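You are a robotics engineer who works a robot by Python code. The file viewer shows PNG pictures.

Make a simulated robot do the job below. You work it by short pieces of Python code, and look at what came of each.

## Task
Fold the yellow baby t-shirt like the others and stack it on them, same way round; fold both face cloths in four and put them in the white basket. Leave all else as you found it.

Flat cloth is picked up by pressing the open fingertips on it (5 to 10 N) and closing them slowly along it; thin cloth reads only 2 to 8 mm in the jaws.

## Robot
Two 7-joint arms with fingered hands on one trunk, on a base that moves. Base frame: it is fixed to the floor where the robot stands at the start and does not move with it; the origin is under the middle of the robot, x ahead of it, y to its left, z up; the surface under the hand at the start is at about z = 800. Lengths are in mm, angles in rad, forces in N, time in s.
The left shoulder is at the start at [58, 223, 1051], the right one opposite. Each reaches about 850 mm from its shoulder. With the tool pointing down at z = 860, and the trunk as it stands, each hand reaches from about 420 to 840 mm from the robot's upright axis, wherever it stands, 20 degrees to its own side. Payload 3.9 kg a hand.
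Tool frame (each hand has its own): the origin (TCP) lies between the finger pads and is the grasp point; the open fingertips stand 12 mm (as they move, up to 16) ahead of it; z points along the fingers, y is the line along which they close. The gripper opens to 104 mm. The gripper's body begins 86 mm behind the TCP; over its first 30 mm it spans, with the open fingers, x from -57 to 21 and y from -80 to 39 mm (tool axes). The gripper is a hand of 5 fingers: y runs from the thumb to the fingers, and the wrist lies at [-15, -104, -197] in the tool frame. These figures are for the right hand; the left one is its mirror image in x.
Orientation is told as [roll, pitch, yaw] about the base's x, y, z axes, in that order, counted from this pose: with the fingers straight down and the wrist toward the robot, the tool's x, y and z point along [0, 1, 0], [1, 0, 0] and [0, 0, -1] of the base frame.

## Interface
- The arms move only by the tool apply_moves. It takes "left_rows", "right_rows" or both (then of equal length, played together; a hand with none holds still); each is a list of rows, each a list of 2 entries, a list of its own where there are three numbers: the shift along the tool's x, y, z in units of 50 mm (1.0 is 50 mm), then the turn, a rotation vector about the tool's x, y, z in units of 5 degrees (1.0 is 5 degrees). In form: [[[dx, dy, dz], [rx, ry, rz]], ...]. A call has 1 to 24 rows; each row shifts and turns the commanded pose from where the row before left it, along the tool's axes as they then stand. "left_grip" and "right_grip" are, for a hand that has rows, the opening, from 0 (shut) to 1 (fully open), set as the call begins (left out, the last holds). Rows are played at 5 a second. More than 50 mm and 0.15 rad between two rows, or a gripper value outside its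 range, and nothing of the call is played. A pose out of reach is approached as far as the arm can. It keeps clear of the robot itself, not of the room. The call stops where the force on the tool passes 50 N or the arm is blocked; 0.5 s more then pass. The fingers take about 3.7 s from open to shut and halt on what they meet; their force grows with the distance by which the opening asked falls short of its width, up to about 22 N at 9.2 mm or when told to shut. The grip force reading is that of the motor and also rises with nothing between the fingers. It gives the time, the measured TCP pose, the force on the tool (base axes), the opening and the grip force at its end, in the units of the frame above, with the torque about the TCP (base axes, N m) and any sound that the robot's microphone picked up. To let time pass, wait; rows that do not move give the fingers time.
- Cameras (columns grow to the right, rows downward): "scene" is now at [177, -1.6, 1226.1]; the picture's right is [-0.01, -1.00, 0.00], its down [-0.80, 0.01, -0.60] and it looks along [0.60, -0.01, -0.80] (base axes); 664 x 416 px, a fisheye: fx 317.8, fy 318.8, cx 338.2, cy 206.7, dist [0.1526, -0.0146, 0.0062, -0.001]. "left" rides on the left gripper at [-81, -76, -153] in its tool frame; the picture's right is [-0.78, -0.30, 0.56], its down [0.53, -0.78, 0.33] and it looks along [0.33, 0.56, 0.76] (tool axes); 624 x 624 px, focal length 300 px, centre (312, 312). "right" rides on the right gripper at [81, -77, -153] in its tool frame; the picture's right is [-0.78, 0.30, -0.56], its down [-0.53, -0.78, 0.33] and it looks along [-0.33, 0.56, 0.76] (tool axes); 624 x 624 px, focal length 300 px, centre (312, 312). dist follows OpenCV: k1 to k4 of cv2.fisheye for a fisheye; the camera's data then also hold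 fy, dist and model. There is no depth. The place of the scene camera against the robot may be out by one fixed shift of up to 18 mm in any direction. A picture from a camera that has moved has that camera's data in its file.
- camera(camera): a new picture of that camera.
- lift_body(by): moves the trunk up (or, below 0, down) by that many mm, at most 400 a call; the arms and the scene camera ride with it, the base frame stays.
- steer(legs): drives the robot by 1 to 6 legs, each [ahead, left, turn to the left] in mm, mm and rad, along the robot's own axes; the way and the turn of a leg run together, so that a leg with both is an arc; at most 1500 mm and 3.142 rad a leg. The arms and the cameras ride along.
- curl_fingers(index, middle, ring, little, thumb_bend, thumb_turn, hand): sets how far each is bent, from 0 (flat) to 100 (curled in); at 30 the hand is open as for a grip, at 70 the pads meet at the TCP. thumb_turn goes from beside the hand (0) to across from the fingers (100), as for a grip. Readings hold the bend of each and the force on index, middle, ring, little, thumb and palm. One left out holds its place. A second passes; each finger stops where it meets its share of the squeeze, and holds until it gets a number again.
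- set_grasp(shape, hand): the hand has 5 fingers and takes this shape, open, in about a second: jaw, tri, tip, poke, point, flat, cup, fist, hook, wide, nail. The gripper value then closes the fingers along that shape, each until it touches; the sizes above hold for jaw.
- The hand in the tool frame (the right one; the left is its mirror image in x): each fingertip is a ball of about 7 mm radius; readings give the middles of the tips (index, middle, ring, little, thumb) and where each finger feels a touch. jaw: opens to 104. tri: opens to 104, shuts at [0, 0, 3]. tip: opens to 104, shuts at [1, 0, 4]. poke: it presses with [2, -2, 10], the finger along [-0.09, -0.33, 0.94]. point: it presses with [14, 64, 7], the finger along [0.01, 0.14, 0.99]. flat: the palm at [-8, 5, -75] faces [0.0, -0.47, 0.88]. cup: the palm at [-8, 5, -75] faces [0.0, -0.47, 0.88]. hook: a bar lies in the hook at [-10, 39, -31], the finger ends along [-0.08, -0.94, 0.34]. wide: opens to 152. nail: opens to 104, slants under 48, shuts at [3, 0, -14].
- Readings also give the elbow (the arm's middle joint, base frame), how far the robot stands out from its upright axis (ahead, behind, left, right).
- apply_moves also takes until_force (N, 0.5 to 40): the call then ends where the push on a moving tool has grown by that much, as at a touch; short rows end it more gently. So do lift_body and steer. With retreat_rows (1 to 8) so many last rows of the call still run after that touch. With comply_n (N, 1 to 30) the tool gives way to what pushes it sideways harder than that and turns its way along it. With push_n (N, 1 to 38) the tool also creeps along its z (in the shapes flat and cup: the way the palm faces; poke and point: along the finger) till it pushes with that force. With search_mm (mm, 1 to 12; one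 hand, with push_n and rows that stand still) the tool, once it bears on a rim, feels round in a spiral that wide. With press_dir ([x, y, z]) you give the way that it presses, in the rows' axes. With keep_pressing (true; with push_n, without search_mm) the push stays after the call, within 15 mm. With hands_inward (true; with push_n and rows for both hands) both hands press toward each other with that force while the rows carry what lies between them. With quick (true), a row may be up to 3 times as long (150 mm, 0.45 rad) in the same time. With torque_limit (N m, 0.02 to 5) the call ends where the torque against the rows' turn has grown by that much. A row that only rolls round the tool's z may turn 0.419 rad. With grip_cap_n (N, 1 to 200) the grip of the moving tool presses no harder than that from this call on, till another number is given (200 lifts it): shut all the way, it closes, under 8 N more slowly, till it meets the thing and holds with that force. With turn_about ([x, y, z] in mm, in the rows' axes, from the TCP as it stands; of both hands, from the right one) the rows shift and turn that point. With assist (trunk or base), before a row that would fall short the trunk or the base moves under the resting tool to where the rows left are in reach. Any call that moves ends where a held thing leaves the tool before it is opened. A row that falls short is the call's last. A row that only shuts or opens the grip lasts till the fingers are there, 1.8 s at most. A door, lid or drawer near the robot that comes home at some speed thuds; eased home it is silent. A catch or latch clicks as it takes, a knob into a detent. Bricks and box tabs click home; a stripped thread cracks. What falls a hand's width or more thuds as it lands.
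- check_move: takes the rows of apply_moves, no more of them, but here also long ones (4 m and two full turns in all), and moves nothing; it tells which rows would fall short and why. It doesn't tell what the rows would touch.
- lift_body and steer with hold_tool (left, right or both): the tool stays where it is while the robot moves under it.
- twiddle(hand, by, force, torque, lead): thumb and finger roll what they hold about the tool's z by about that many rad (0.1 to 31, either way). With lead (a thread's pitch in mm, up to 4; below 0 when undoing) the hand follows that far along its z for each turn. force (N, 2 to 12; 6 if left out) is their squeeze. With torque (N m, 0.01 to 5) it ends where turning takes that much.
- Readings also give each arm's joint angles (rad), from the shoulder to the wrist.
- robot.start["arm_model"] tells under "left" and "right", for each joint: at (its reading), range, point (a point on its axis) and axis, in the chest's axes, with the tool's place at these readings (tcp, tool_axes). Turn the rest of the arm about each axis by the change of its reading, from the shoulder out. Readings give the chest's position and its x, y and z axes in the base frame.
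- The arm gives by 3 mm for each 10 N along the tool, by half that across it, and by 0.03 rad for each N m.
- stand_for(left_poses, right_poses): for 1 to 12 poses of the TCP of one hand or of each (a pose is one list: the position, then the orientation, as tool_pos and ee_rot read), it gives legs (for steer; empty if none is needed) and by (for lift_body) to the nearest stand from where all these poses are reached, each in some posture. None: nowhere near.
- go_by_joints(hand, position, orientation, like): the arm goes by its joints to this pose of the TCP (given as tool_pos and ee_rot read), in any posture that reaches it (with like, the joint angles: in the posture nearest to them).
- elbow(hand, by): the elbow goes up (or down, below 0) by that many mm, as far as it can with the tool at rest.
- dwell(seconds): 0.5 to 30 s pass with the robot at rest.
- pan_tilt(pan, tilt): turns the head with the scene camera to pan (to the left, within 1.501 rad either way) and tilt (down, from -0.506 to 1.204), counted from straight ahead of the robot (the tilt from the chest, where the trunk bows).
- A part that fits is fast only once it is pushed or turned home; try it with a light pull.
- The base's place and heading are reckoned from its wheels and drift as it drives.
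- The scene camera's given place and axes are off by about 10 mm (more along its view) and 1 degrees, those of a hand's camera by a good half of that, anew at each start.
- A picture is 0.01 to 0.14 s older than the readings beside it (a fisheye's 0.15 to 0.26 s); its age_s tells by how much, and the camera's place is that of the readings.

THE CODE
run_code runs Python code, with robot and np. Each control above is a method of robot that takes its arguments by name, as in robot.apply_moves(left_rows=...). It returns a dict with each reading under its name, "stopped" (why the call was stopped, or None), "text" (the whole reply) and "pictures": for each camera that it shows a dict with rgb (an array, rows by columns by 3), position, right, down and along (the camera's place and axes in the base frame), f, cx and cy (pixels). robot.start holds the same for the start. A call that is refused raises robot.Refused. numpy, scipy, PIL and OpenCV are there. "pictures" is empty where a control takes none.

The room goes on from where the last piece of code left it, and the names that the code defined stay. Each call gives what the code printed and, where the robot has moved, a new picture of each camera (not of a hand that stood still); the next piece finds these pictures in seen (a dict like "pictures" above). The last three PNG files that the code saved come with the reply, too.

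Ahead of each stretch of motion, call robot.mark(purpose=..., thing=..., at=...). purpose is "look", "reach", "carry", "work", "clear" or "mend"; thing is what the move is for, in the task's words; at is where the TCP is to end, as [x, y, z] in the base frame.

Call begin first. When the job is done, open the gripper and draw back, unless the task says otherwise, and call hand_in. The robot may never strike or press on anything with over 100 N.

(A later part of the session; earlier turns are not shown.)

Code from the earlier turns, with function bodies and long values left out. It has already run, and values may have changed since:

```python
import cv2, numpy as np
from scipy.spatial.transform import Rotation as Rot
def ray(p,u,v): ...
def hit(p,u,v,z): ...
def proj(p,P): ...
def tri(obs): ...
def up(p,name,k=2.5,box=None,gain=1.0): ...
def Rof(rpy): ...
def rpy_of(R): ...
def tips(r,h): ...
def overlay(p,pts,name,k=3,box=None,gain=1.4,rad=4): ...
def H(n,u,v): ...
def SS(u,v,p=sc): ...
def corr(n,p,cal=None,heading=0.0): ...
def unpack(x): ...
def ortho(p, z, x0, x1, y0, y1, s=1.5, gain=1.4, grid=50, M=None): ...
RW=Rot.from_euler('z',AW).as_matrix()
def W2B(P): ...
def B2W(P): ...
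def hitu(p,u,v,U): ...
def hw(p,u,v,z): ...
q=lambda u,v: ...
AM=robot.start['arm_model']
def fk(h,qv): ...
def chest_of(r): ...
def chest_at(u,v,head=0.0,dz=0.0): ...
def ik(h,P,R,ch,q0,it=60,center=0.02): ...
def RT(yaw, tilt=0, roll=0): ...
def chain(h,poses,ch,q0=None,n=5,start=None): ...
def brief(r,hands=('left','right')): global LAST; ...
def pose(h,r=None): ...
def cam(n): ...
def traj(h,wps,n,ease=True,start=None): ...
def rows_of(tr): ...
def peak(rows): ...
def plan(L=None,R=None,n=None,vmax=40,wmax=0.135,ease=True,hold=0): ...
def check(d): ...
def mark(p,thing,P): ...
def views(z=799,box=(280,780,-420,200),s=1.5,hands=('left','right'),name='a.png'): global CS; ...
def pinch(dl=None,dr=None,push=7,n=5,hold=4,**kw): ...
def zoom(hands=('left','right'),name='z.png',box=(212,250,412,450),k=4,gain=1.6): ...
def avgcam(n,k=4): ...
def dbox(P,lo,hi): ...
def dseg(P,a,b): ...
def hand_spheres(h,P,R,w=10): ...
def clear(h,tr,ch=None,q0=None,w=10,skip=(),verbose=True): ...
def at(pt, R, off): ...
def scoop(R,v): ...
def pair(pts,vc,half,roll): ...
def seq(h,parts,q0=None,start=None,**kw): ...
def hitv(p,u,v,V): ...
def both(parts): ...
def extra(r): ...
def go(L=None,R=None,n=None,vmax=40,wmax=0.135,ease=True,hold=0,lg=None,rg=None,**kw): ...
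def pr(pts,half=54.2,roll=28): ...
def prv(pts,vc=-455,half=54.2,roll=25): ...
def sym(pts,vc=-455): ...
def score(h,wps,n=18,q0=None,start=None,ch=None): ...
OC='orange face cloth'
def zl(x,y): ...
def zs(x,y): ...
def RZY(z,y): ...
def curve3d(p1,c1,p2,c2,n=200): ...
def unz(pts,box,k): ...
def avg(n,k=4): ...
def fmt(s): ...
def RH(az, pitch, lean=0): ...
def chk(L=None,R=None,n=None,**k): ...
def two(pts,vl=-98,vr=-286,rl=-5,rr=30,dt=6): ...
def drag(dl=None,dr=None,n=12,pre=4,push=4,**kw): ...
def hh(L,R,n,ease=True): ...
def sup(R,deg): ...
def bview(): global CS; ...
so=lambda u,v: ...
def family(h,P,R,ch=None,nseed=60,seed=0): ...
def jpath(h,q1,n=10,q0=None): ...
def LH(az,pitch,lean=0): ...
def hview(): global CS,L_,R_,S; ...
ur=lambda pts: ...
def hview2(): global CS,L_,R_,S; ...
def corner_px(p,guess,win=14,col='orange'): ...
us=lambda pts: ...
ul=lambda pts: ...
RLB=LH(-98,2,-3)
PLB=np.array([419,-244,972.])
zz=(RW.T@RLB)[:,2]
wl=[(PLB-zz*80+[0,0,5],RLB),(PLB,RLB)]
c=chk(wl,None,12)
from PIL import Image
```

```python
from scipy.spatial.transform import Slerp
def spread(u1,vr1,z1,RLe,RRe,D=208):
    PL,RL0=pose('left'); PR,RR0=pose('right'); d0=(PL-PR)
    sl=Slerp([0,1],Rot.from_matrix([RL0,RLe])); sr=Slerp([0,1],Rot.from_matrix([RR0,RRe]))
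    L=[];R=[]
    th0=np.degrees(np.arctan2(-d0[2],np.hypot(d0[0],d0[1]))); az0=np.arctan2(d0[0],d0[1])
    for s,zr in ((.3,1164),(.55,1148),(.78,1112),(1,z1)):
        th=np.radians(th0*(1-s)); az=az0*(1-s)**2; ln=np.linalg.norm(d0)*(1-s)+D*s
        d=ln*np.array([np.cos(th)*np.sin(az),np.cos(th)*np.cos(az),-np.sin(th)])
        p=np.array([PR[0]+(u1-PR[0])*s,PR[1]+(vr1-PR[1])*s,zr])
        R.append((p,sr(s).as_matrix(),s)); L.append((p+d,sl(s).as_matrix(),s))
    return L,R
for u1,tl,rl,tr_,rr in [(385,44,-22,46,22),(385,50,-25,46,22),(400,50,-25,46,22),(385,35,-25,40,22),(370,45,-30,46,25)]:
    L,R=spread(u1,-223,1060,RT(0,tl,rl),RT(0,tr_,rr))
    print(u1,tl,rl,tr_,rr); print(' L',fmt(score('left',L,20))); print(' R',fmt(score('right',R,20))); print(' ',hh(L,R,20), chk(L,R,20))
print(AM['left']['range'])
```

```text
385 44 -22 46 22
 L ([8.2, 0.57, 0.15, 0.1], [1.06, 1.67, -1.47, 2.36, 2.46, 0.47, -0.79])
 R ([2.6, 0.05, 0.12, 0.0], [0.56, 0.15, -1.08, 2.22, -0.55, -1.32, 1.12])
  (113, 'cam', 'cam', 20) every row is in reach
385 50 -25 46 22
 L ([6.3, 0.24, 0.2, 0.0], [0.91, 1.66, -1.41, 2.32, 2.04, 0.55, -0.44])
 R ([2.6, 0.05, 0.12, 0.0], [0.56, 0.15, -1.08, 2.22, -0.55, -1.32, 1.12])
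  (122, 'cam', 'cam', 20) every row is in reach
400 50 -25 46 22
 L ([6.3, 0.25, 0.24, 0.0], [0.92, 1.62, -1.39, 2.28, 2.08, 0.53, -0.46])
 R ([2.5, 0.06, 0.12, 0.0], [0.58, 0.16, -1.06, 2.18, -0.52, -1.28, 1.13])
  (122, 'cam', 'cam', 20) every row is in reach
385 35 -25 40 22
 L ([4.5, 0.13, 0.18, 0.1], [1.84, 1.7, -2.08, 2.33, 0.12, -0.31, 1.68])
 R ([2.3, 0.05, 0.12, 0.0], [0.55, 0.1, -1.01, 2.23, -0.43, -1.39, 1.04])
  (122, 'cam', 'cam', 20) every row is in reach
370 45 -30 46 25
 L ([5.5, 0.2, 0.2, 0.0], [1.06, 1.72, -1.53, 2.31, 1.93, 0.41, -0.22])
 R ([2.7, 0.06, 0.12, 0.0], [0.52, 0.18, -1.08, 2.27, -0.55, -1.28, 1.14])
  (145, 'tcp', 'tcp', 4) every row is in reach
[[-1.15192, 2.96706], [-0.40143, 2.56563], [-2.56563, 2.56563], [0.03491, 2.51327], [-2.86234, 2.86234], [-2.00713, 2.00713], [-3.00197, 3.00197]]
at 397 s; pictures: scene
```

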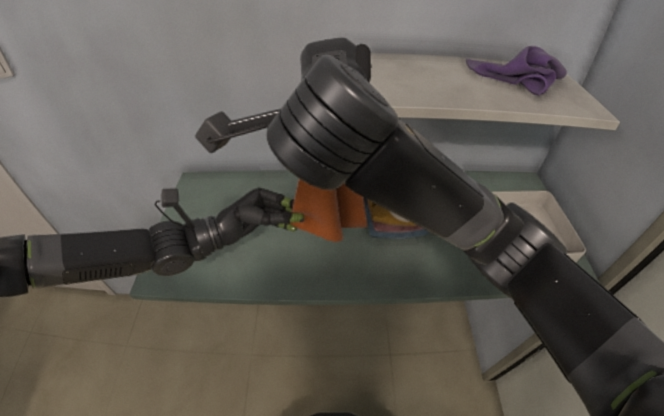

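```python
def foldpaths(u0,vl,vr,rl,rr,t0=44,dt=2,dz=0):
    du=u0-452
    p1=[(477+du,1036,t0-1),(522+du,989,t0-3),(566+du,943,t0-5),(604+du,903,t0-7)]
    p2=[(572+du,896,t0-5),(541+du,877,t0-1),(516+du,850,t0+3),(500+du,828,t0+6)]
    return two(p1,vl,vr,rl,rr,dt),two(p2,vl,vr,rl,rr,dt)
for u1,tl,rl,tr_,rr in [(385,50,-25,46,22),(385,35,-22,40,22),(385,32,-20,40,22),(385,38,-25,40,22)]:
    L,R=spread(u1,-223,1060,RT(0,tl,rl),RT(0,tr_,rr))
    (L1,R1),(L2,R2)=foldpaths(u1,-15,-223,rl,rr,t0=tl,dt=tr_-tl)
    print('---',tl,rl)
    for h,ps in (('left',(L,L1,L2)),('right',(R,R1,R2))):
        st=pose(h); q=None
        for w in ps:
            s=score(h,w,16,q0=q,start=st); q=s[4]; st=(np.array(w[-1][0],float),w[-1][1]); print(h,fmt(s))
```

```text
--- 50 -25
left ([6.3, 0.3, 0.2, 0.0], [0.9, 1.66, -1.4, 2.32, 2.04, 0.55, -0.44])
left ([2.2, 0.06, 0.2, 0.0], [0.88, 1.09, -1.42, 1.57, 1.74, 0.4, -0.15])
left ([1.8, 0.05, 0.84, 0.0], [0.59, 1.08, -1.52, 1.55, 1.44, 0.96, -0.07])
right ([2.5, 0.07, 0.12, 0.0], [0.58, 0.16, -1.1, 2.22, -0.54, -1.33, 1.14])
right ([1.9, 0.06, 0.29, 0.0], [0.63, 0.15, -1.02, 1.5, -0.52, -0.76, 1.44])
right ([2.1, 0.08, 0.55, 0.0], [0.3, 0.18, -1.1, 1.51, -1.36, -0.75, 1.95])
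--- 35 -22
left ([4.3, 0.14, 0.15, 0.0], [1.61, 1.68, -1.85, 2.36, 0.07, -0.39, 1.72])
left ([3.3, 0.07, 0.15, 0.0], [1.28, 1.1, -1.79, 1.63, -0.54, -0.26, 2.39])
left ([2.9, 0.08, 0.14, 0.0], [0.72, 1.18, -1.58, 1.74, -1.36, -0.68, 2.86])
right ([2.2, 0.06, 0.12, 0.0], [0.57, 0.11, -1.02, 2.23, -0.42, -1.4, 1.06])
right ([1.9, 0.06, 0.29, 0.0], [0.63, 0.12, -0.94, 1.52, -0.34, -0.81, 1.27])
right ([2.2, 0.08, 0.52, 0.0], [0.24, 0.15, -0.98, 1.57, -1.17, -0.66, 1.72])
--- 32 -20
left ([5.7, 0.26, 0.14, 0.1], [2.11, 1.69, -2.28, 2.38, 0.39, -0.48, 1.41])
left ([4.2, 0.11, 0.14, 0.0], [1.49, 1.07, -2.05, 1.65, -0.41, -0.3, 2.38])
left ([2.7, 0.07, 0.22, 0.0], [0.97, 1.18, -1.87, 1.78, -1.18, -0.73, 2.78])
right ([2.2, 0.06, 0.12, 0.0], [0.57, 0.11, -1.02, 2.23, -0.42, -1.4, 1.06])
right ([1.9, 0.06, 0.29, 0.0], [0.63, 0.12, -0.94, 1.52, -0.34, -0.81, 1.27])
right ([2.2, 0.08, 0.52, 0.0], [0.24, 0.15, -0.98, 1.57, -1.17, -0.66, 1.72])
--- 38 -25
left ([8.7, 0.79, 0.18, 0.2], [0.39, 1.74, -0.78, 2.34, -0.64, -0.39, 2.49])
left ([4.2, 0.13, 0.18, 0.0], [0.73, 1.07, -1.09, 1.6, -0.02, -0.13, 1.62])
left ([3.6, 0.1, 0.76, 0.0], [-0.17, 0.66, -0.14, 1.68, -0.52, 0.19, 1.43])
right ([2.2, 0.06, 0.12, 0.0], [0.57, 0.11, -1.02, 2.23, -0.42, -1.4, 1.06])
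right ([1.9, 0.06, 0.29, 0.0], [0.63, 0.12, -0.94, 1.52, -0.34, -0.81, 1.27])
right ([2.2, 0.08, 0.52, 0.0], [0.24, 0.15, -0.98, 1.57, -1.17, -0.66, 1.72])
at 397 s; pictures: none, as the robot has not moved
```

```python
L,R=spread(388,-223,1062,RT(0,50,-25),RT(0,47,22))
both([(L,R,16)])
mark('work',OC,[388,-223,1062])
r=go(L,R,n=16,hold=3)
CS={n:avg(n,2) for n in ('scene','left','right')}
overlay(CS['scene'],[],'z.png',k=4,box=(120,130,400,380),gain=1.5)
```

```text
left ik (np.float64(0.0), 16) margin (np.float64(0.2), 'j4', 16) {} elbow end [ -30.  250. 1217.]
right ik (np.float64(0.0), 16) margin (np.float64(0.12), 'j6', 0) {} elbow end [ 157. -563.  940.]
t 401.5 stopped: None {}
  left W [ 386.4  -14.5 1060.8] z [0.69, -0.42, -0.58] y [0.64, 0.01, 0.76] F [ 0.3 -0.2 -0.7] w 0.0 gf 22.4 ff [0.0, 0.0, 0.1, 0.0, 0.0, 0.0] elb [ -31.  249. 1219.] q [0.862, 1.665, -1.358, 2.316, 2.051, 0.553, -0.435]
  right W [ 388.5 -222.9 1061.7] z [0.68, 0.37, -0.63] y [0.68, 0.0, 0.73] F [-0.7  0.6 -0.3] w 0.0 gf 21.7 ff [0.1, 0.0, 0.0, 0.1, 0.0, 0.1] elb [ 175. -574.  954.] q [0.661, 0.204, -1.162, 2.213, -0.534, -1.358, 1.225]
at 402 s; pictures: scene, right, left, z.png
```

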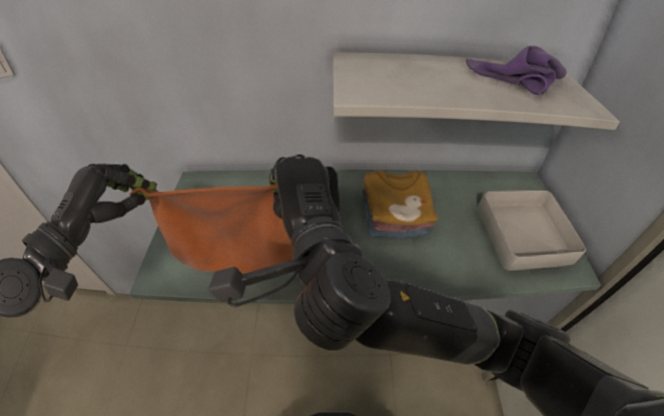

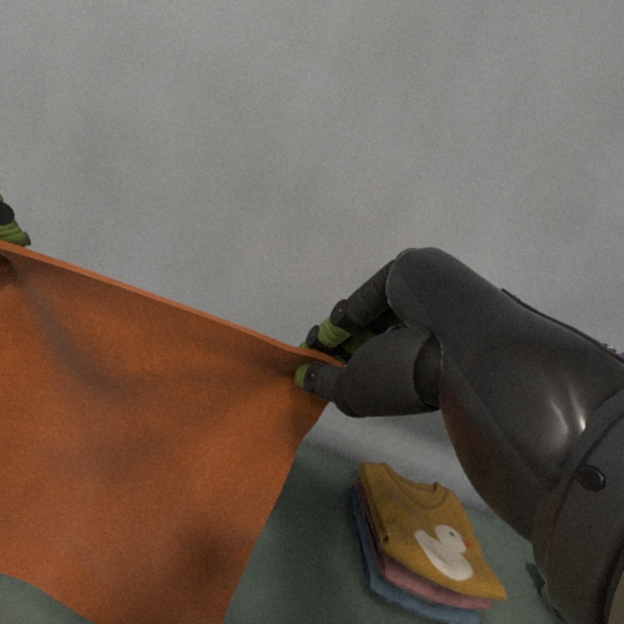

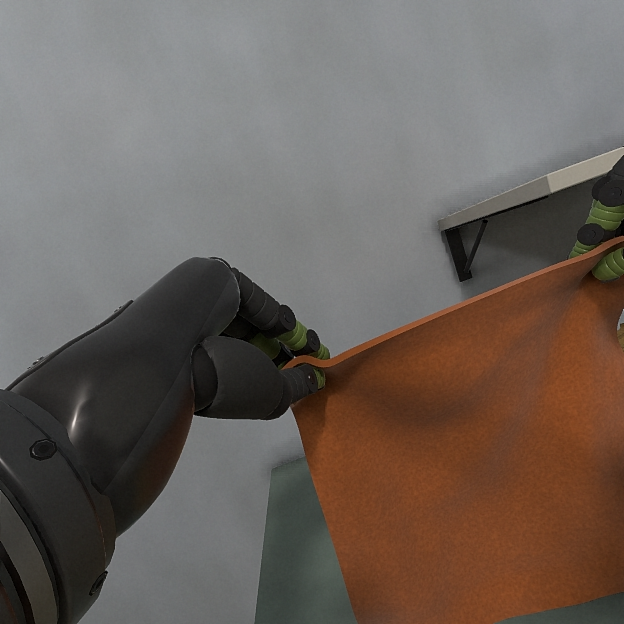

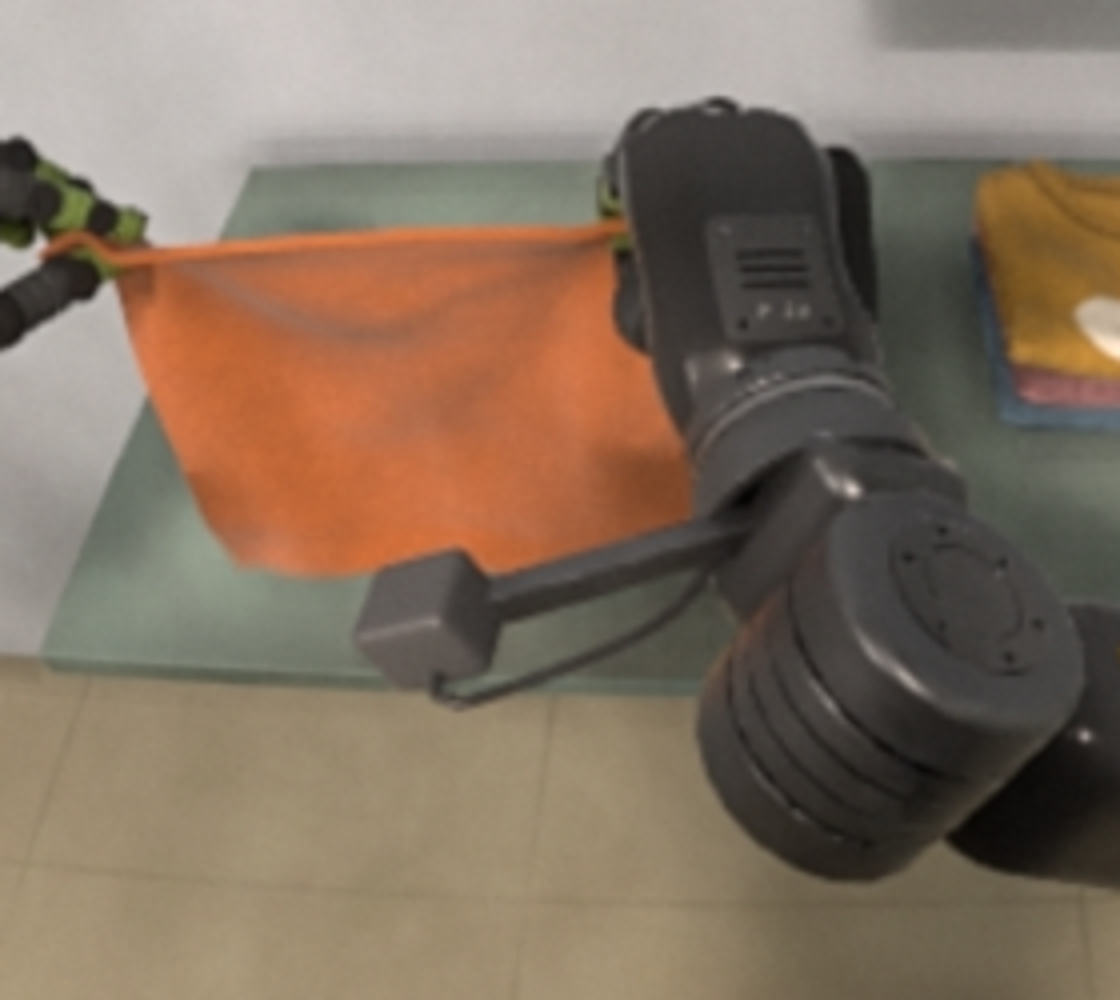

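```python
CS={n:avg(n,2) for n in ('scene','left','right')}
S,L_,R_=CS['scene'],CS['left'],CS['right']
W=Image.new('RGB',(1500,1000))
W.paste(overlay(S,[],None,k=4,box=(130,150,317,310),gain=1.5),(0,0))
W.paste(overlay(R_,[],None,k=2,box=(0,400,375,624),gain=1.6),(750,0))
W.paste(overlay(L_,[],None,k=2,box=(249,400,624,624),gain=1.6),(750,500)); W.save('z.png')
```

```text
at 402 s; pictures: z.png
```

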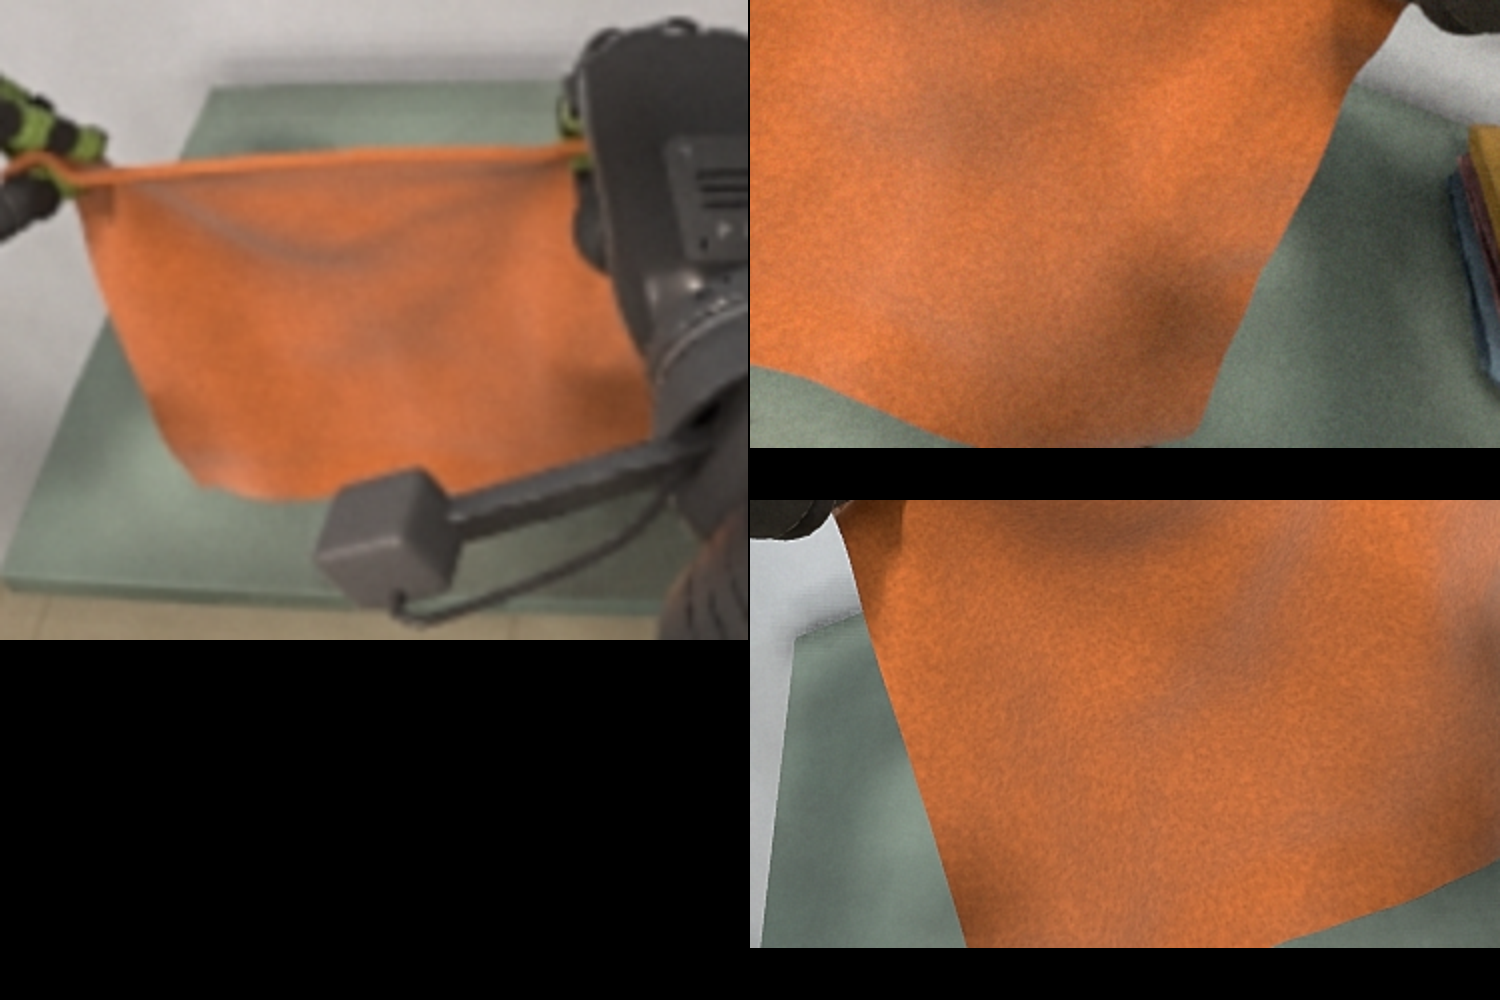

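```python
print(hitu(S,180,271,400),hw(S,180,271,815),hw(R_,(1195-750)/2,400+432/2,815),hw(R_,10,583,815))
pts=[(412,1040,49),(457,993,47),(501,947,45),(538,906,43)]
L,R=two(pts,-15,-223,-25,22,-3)
print(chk(L,R,12))
mark('work',OC,[538,-223,906])
r=go(L,R,n=12,hold=1)
views(z=803,box=(330,630,-300,80),s=1.9)
```

```text
[400.   31.  806.2] [394.7  25.9 815. ] [ 420.3 -236.9  815. ] [393.  -75.6 815. ]
every row is in reach
t 406.0 stopped: None {}
  left W [539.2 -14.1 906.1] z [0.62, -0.42, -0.66] y [0.73, 0.0, 0.69] F [-0.1 -0.5 -0.4] w 0.0 gf 22.0 ff [0.0, 0.0, 0.0, 0.1, 0.0, 0.0] elb [ 106.  202. 1104.] q [0.892, 1.096, -1.422, 1.576, 1.74, 0.398, -0.138]
  right W [ 538.1 -221.9  906.2] z [0.6, 0.38, -0.71] y [0.76, -0.0, 0.64] F [-0.5  0.5 -0.1] w 0.0 gf 21.9 ff [0.0, 0.0, 0.0, 0.0, 0.0, 0.0] elb [ 184. -569.  961.] q [0.693, 0.187, -1.114, 1.511, -0.538, -0.796, 1.55]
at 406 s; pictures: scene, right, left, a.png
```

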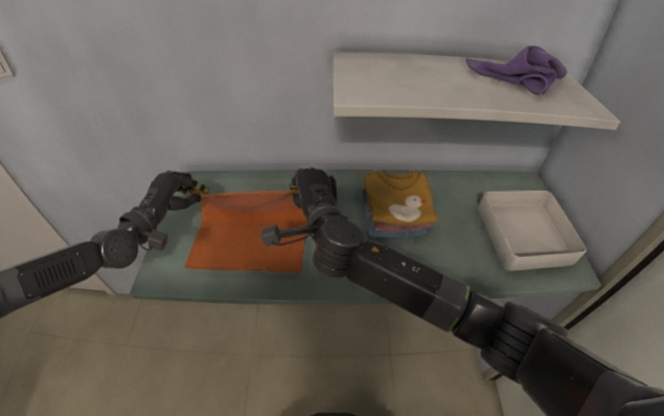

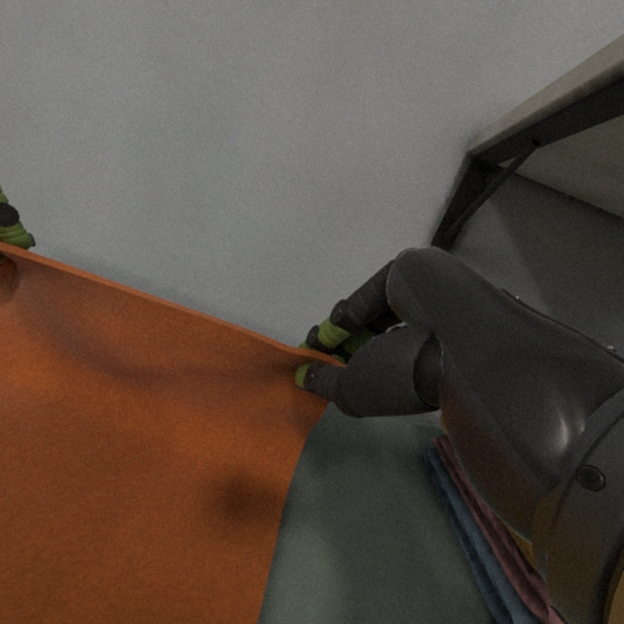

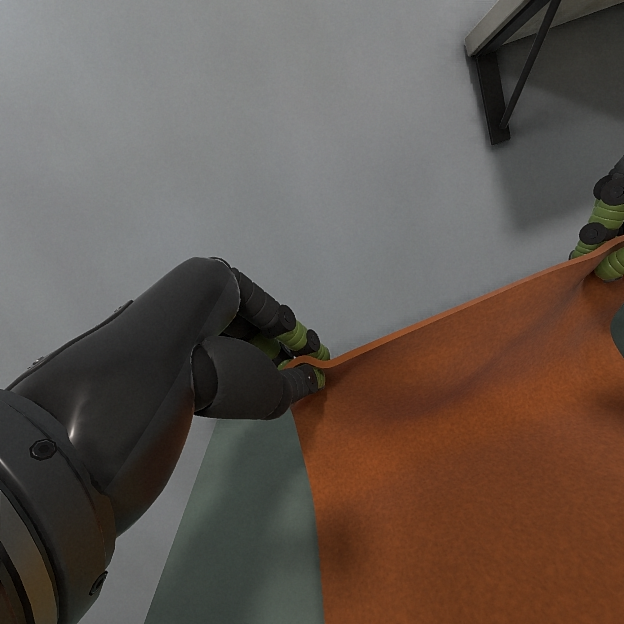

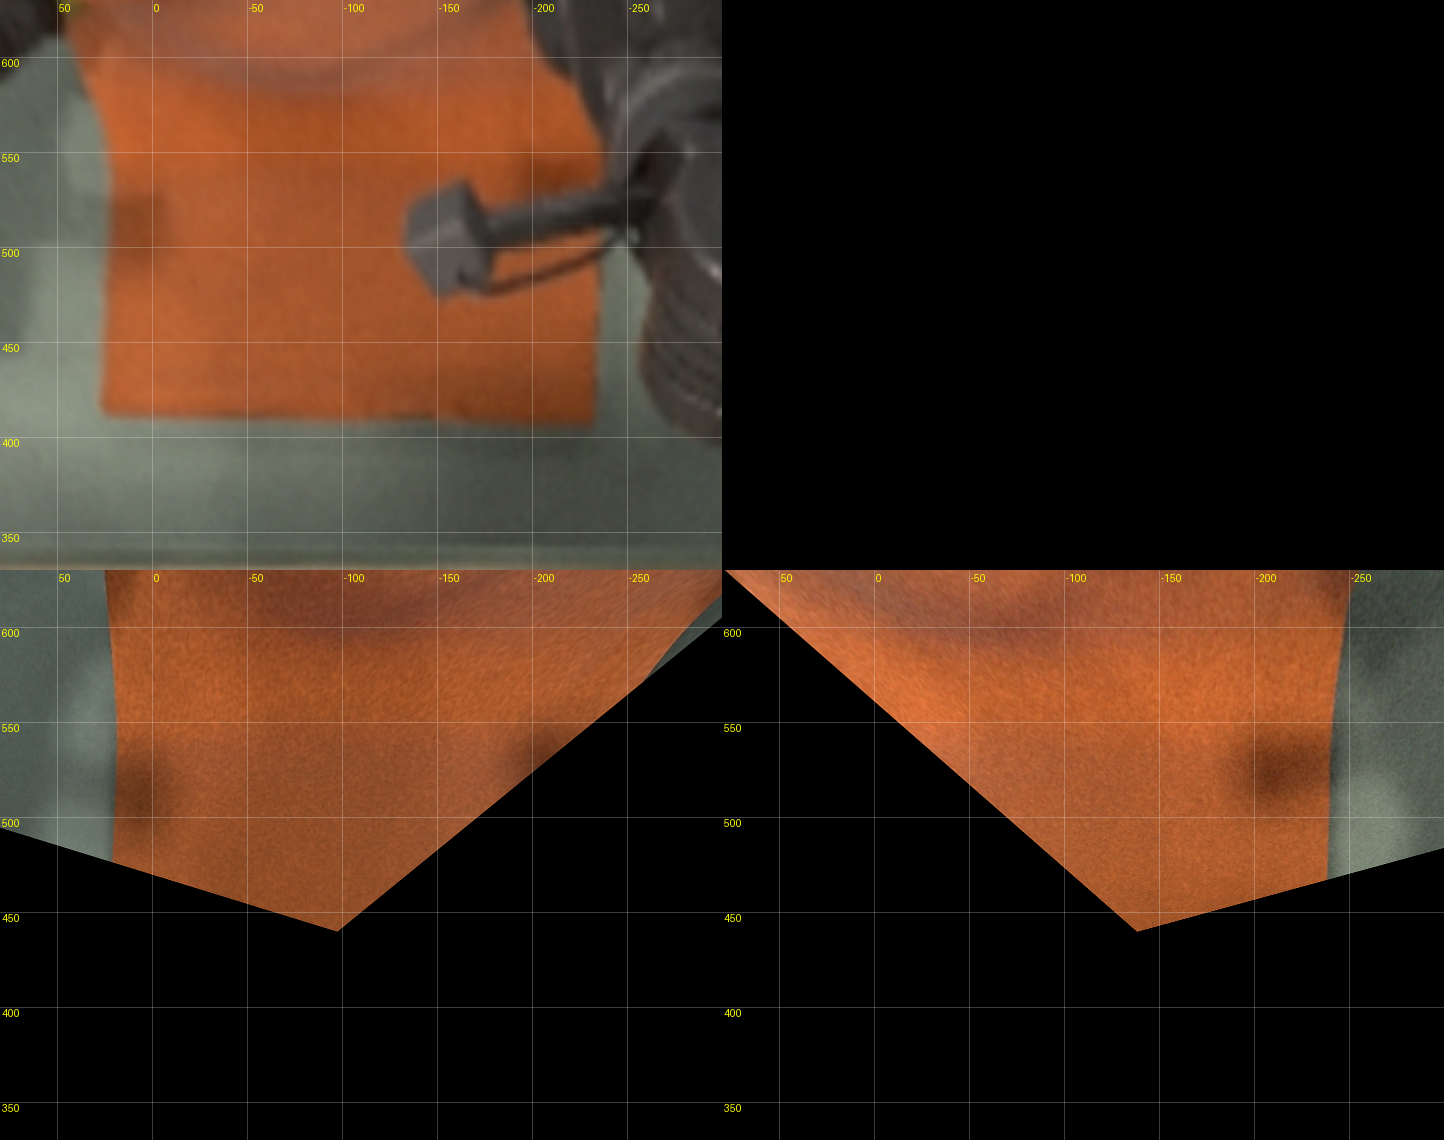

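```python
pts=[(505,899,45),(472,880,47),(447,853,49),(432,830,51)]
L,R=two(pts,-14,-222,-25,22,-2)
for i in range(4):
    L[i]=(np.array(L[i][0])+[(i+1)*.5,(i+1)*.5,0],L[i][1]); R[i]=(np.array(R[i][0])+[-(i+1)*.75,(i+1)*.5,0],R[i][1])
both([(L,R,10)]); print(chk(L,R,10))
mark('work',OC,R[-1][0])
r=go(L,R,n=10,hold=1)
views(z=808,box=(330,630,-300,80),s=1.9)
```

```text
left ik (np.float64(0.0), 10) margin (np.float64(0.82), 'j4', 6) {'counter': (16, 'thb2', 10)} elbow end [  66.  209. 1077.]
right ik (np.float64(0.0), 10) margin (np.float64(0.59), 'j2', 0) {'counter': (18, 'thb2', 10)} elbow end [  97. -578.  910.]
every row is in reach
t 409.4 stopped: None {}
  left W [433.8 -11.9 830.7] z [0.7, -0.42, -0.57] y [0.63, 0.0, 0.77] F [ 0.7 -0.2 -0.4] w 0.0 gf 22.2 ff [0.0, 0.0, 0.0, 0.0, 0.1, 0.0] elb [  67.  208. 1080.] q [0.634, 1.127, -1.541, 1.618, 1.518, 0.857, -0.091]
  right W [ 429.1 -220.   829.8] z [0.7, 0.37, -0.61] y [0.66, 0.0, 0.75] F [-0.6  0.2  0.1] w 0.0 gf 22.0 ff [0.1, 0.0, 0.0, 0.0, 0.0, 0.0] elb [  97. -579.  910.] q [0.382, 0.22, -1.21, 1.559, -1.176, -0.846, 1.892]
at 409 s; pictures: scene, right, left, a.png
```

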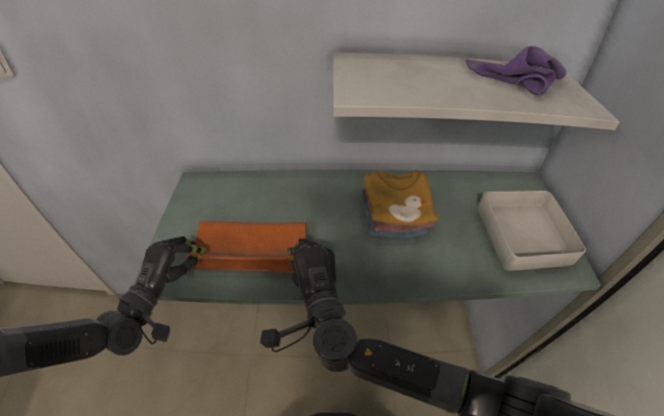

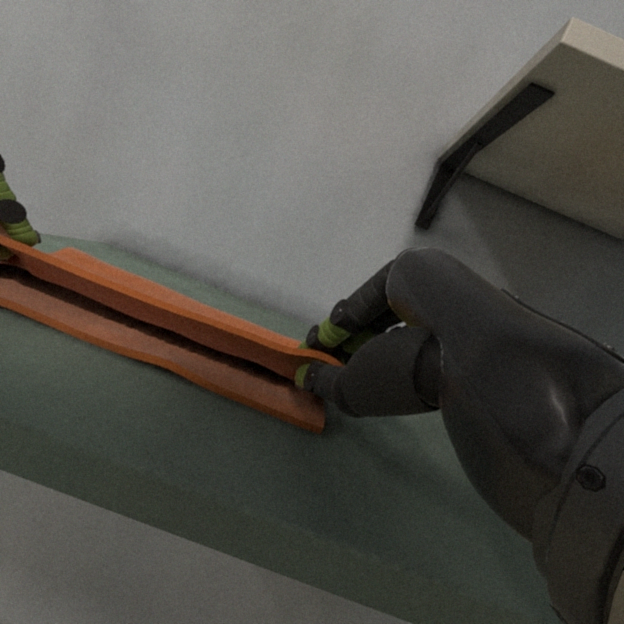

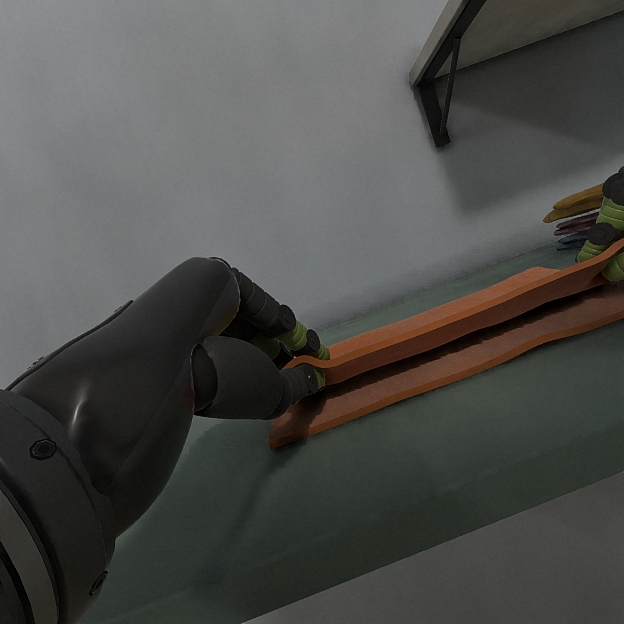

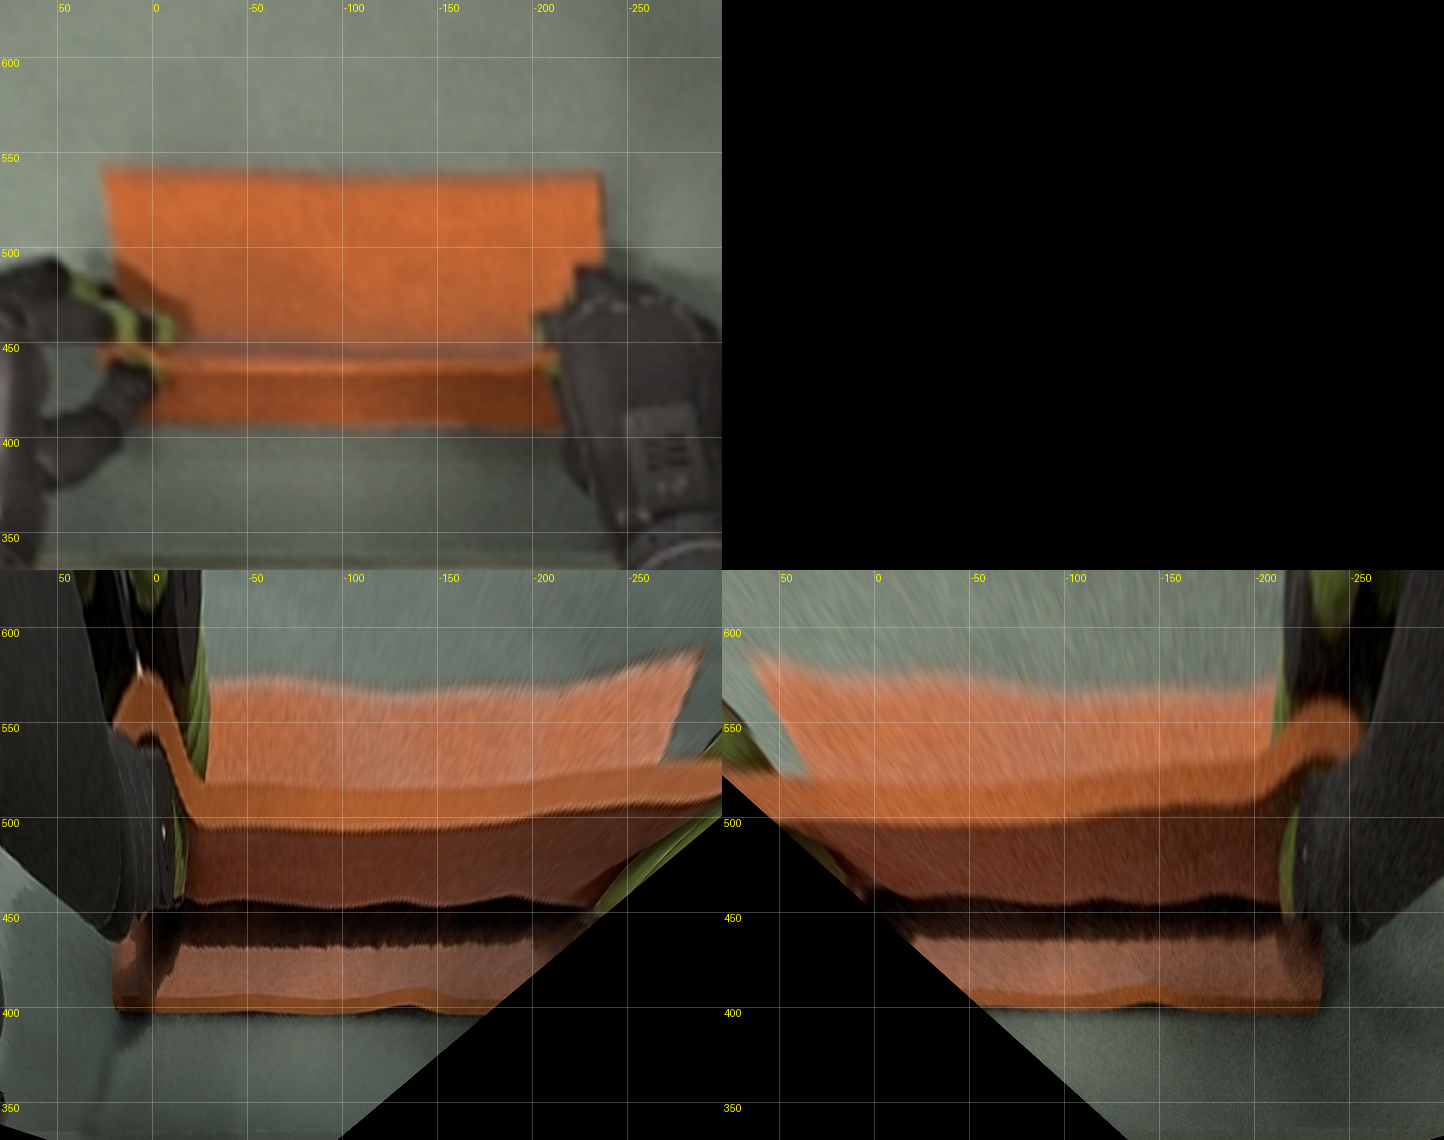

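```python
PL,RL_=pose('left'); PR,RR_=pose('right')
mark('work',OC,PR+[-4,0,-2])
r=go([(PL+[-4,1,-2],RL_)],[(PR+[-4,0,-2],RR_)],n=2)
PL,RL_=pose('left'); PR,RR_=pose('right')
L=[(PL,RL_,3),(PL+[-12,18,2],RL_,6),(PL+[-24,42,10],RL_,9)]
R=[(PR,RR_,3),(PR+[-12,-16,2],RR_,6),(PR+[-24,-38,10],RR_,9)]
mark('clear',OC,R[-1][0])
r=go(L,R,n=9,ease=False,lg=18,rg=18)
views(z=808,box=(330,630,-300,80),s=1.9)
```

```text
t 410.1 stopped: None {}
  left W [429.6 -10.5 828.6] z [0.7, -0.42, -0.57] y [0.63, 0.0, 0.77] F [ 0.4 -0.7 -0.5] w 0.0 gf 21.6 ff [0.1, 0.0, 0.0, 0.0, 0.0, 0.0] elb [  65.  208. 1080.] q [0.625, 1.131, -1.545, 1.618, 1.513, 0.867, -0.087]
  right W [ 424.9 -219.8  828.3] z [0.7, 0.37, -0.61] y [0.66, 0.0, 0.75] F [-0.5  0.8  0. ] w 0.0 gf 22.3 ff [0.0, 0.0, 0.1, 0.1, 0.0, 0.0] elb [  93. -579.  909.] q [0.375, 0.222, -1.213, 1.562, -1.185, -0.852, 1.894]
t 412.9 stopped: None {}
  left W [405.3  31.  838.4] z [0.7, -0.42, -0.57] y [0.63, 0.0, 0.78] F [-0.2  0.  -0.3] w 20.2 gf 0.0 ff [0.0, 0.0, 0.0, 0.0, 0.0, 0.1] elb [  45.  224. 1105.] q [0.6, 1.239, -1.557, 1.634, 1.431, 0.911, 0.028]
  right W [ 400.7 -258.   838.7] z [0.7, 0.37, -0.61] y [0.66, 0.0, 0.75] F [-0.8  0.1  0. ] w 18.6 gf 0.0 ff [0.0, 0.0, 0.0, 0.0, 0.0, 0.0] elb [  77. -622.  913.] q [0.33, 0.354, -1.218, 1.73, -1.162, -0.878, 1.868]
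at 413 s; pictures: scene, right, left, a.png
```

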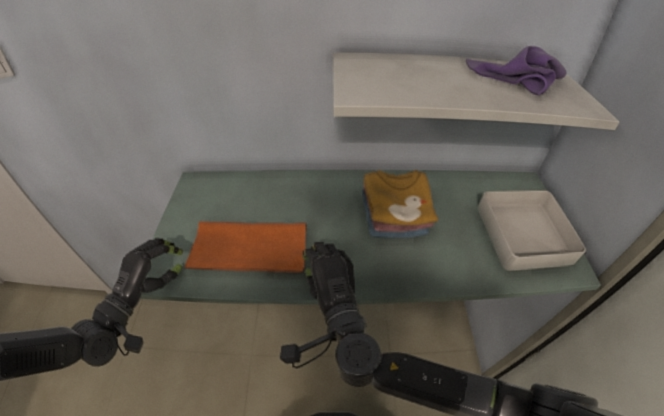

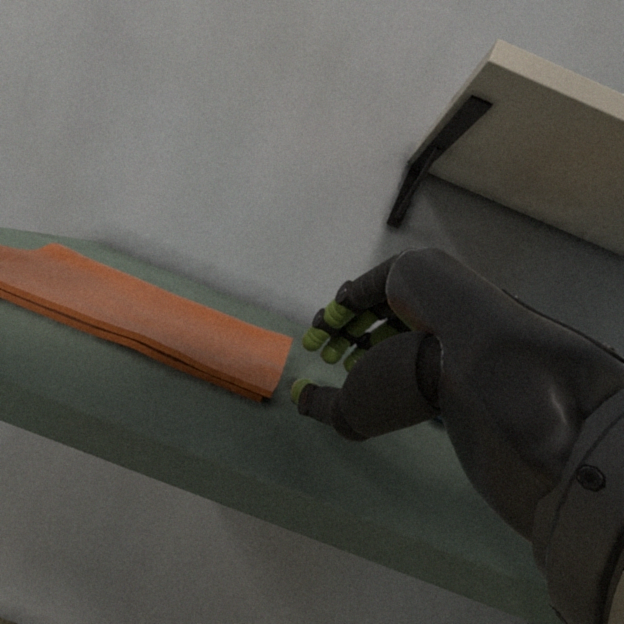

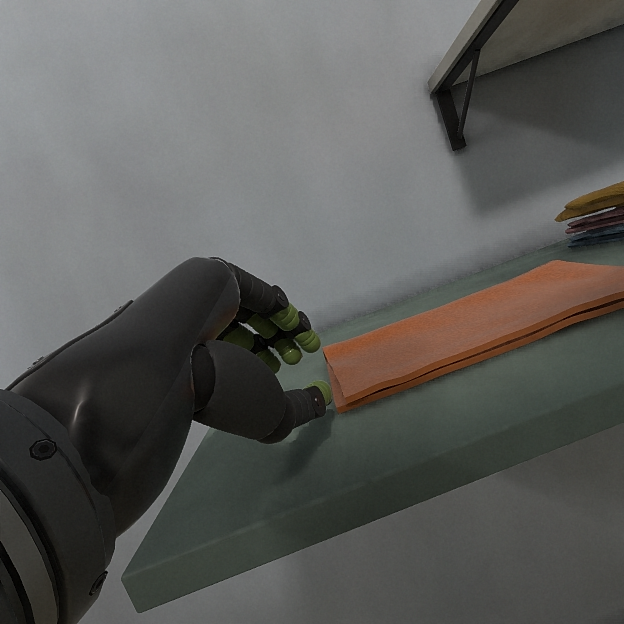

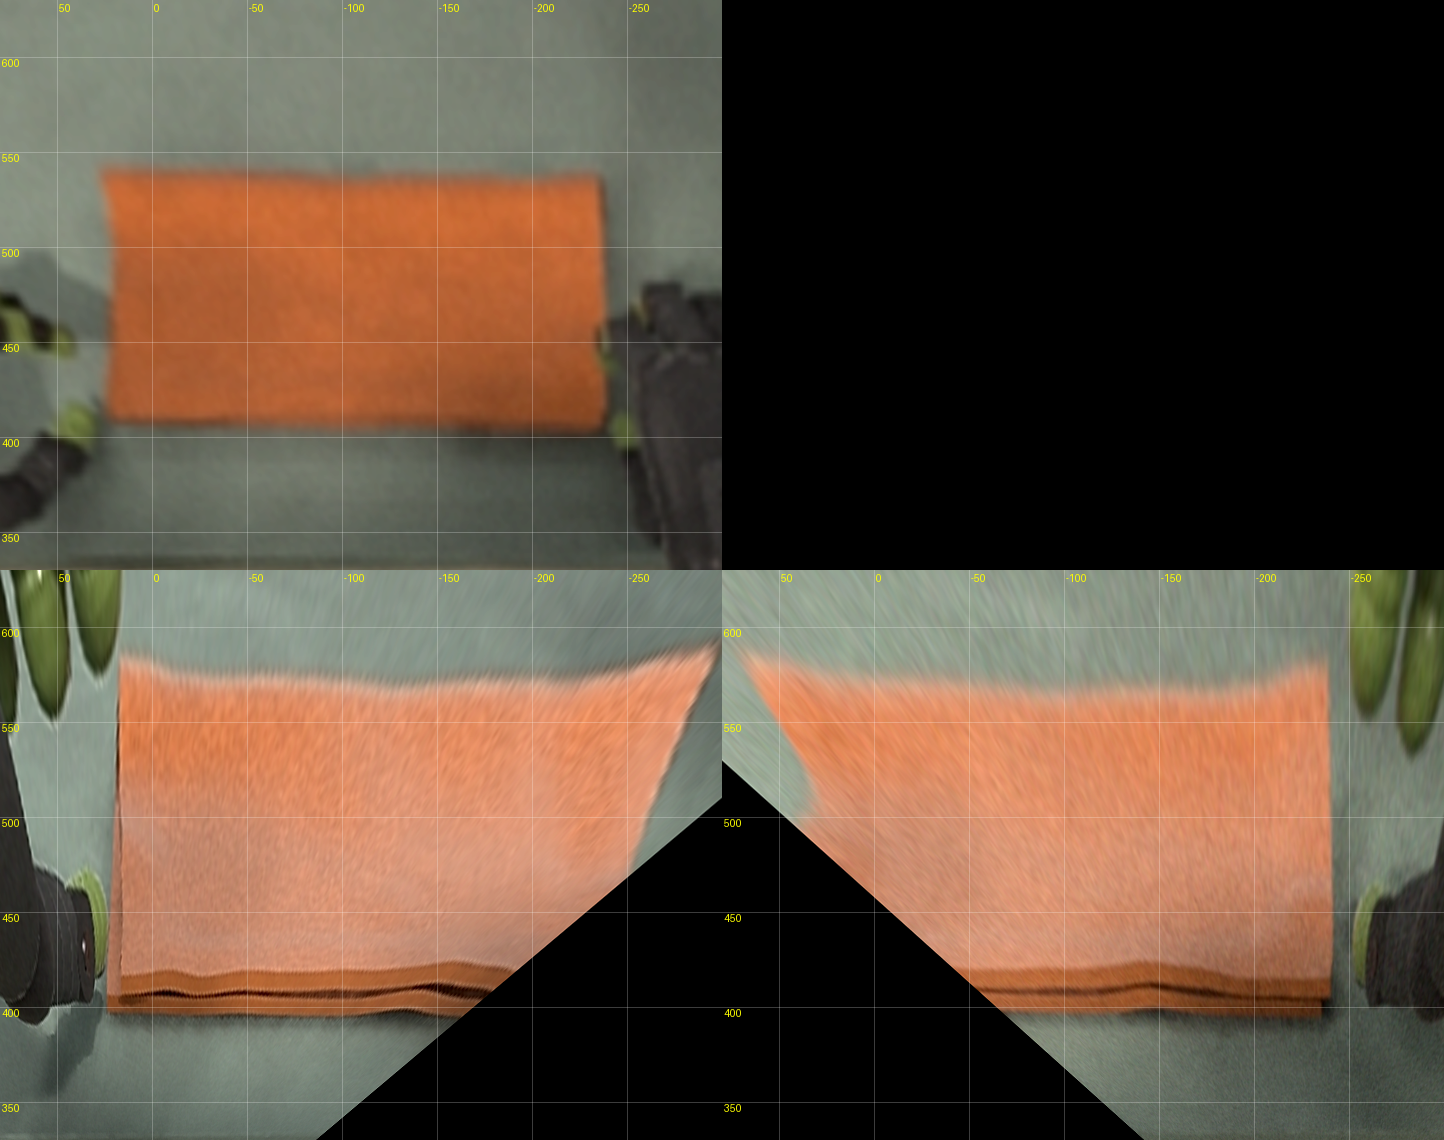

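```python
RLs=RT(-91,2,0)
L=[([432,42,866],Slerp([0,1],Rot.from_matrix([pose('left')[1],RLs]))(.5).as_matrix()),([468,6,834],RLs)]
for yw in (90,80,70):
    RRs=RT(yw,0,0)
    R=[([402,-320,862],Slerp([0,1],Rot.from_matrix([pose('right')[1],RRs]))(.45).as_matrix()),([415,-365,862],RRs)]
    s=score('right',R,16); print(yw,fmt(s))
    st=(np.array(R[-1][0],float),RRs)
    R2=[([450,-260,868],RRs),([472,-160,840],RRs)]; s2=score('right',R2,10,q0=s[4],start=st); print(fmt(s2))
    R3=[([390,-280,825],RT(yw-90,0,0))]; s3=score('right',R3,16,q0=s2[4],start=(np.array([472,-160,825.]),RRs)); print(fmt(s3))
    R4=[([330,-310,850],RT((yw-90)/2,40,15)),([288,-325,808],RT(0,70,30))]; s4=score('right',R4,16,q0=s3[4],start=(np.array([390,-280,825.]),RT(yw-90,0,0))); print(fmt(s4))
s=score('left',L,16); print('L',fmt(s))
arc=[([468,-29,868],RT(-91,4,0)),([468,-64,897],RT(-91,-2,0)),([468,-108,909],RT(-91,-10,0)),([468,-156,897],RT(-91,-20,0)),([468,-196,866],RT(-91,-30,0)),([468,-216,836],RT(-91,-36,0))]
print(fmt(score('left',arc,16,q0=s[4],start=(np.array([468,-10,820.]),RT(-91,6,0)))))
print(chk(L,R))
```

```text
90 ([8.8, 0.19, 0.01, 0.0], [1.84, 0.34, -2.52, 1.52, -0.09, 0.46, 1.53])
([2.8, 0.12, 0.07, 0.0], [1.52, -0.18, -2.27, 0.74, -0.37, 0.7, 1.92])
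([7.9, 0.91, 0.0, 31.6], [1.64, 0.06, -2.26, 1.77, 0.76, -1.12, 2.12])
([5.9, 0.2, 0.16, 0.1], [0.76, 0.41, -2.27, 1.59, -1.42, -1.74, 2.45])
80 ([9.5, 0.33, 0.0, 0.0], [1.87, 0.34, -2.56, 1.6, -0.03, 0.3, 1.63])
([2.8, 0.11, 0.02, 0.0], [1.58, -0.16, -2.34, 0.89, -0.38, 0.5, 2.14])
([7.9, 1.03, 0.0, 38.9], [1.63, 0.02, -2.24, 1.73, 0.85, -1.22, 2.23])
([6.5, 0.23, 0.05, 0.2], [0.77, 0.41, -2.28, 1.59, -1.42, -1.74, 2.45])
70 ([10.9, 0.97, 0.0, 0.2], [1.89, 0.35, -2.57, 1.68, -0.11, 0.13, 1.85])
([2.5, 0.1, 0.0, 0.0], [1.66, -0.19, -2.45, 1.01, -0.34, 0.32, 2.35])
([9.8, 1.85, 0.0, 9.5], [1.58, -0.0, -2.18, 1.67, 0.91, -1.34, 2.3])
([6.8, 0.38, 0.0, 0.2], [0.76, 0.41, -2.28, 1.59, -1.42, -1.74, 2.45])
L ([6.7, 0.23, 0.42, 0.0], [1.51, 0.75, -2.15, 0.96, -0.45, 1.09, 1.29])
([4.9, 0.11, 0.23, 0.0], [1.66, 0.08, -2.31, 1.1, -1.1, 0.96, 2.39])
every row is in reach
at 413 s; pictures: scene
```

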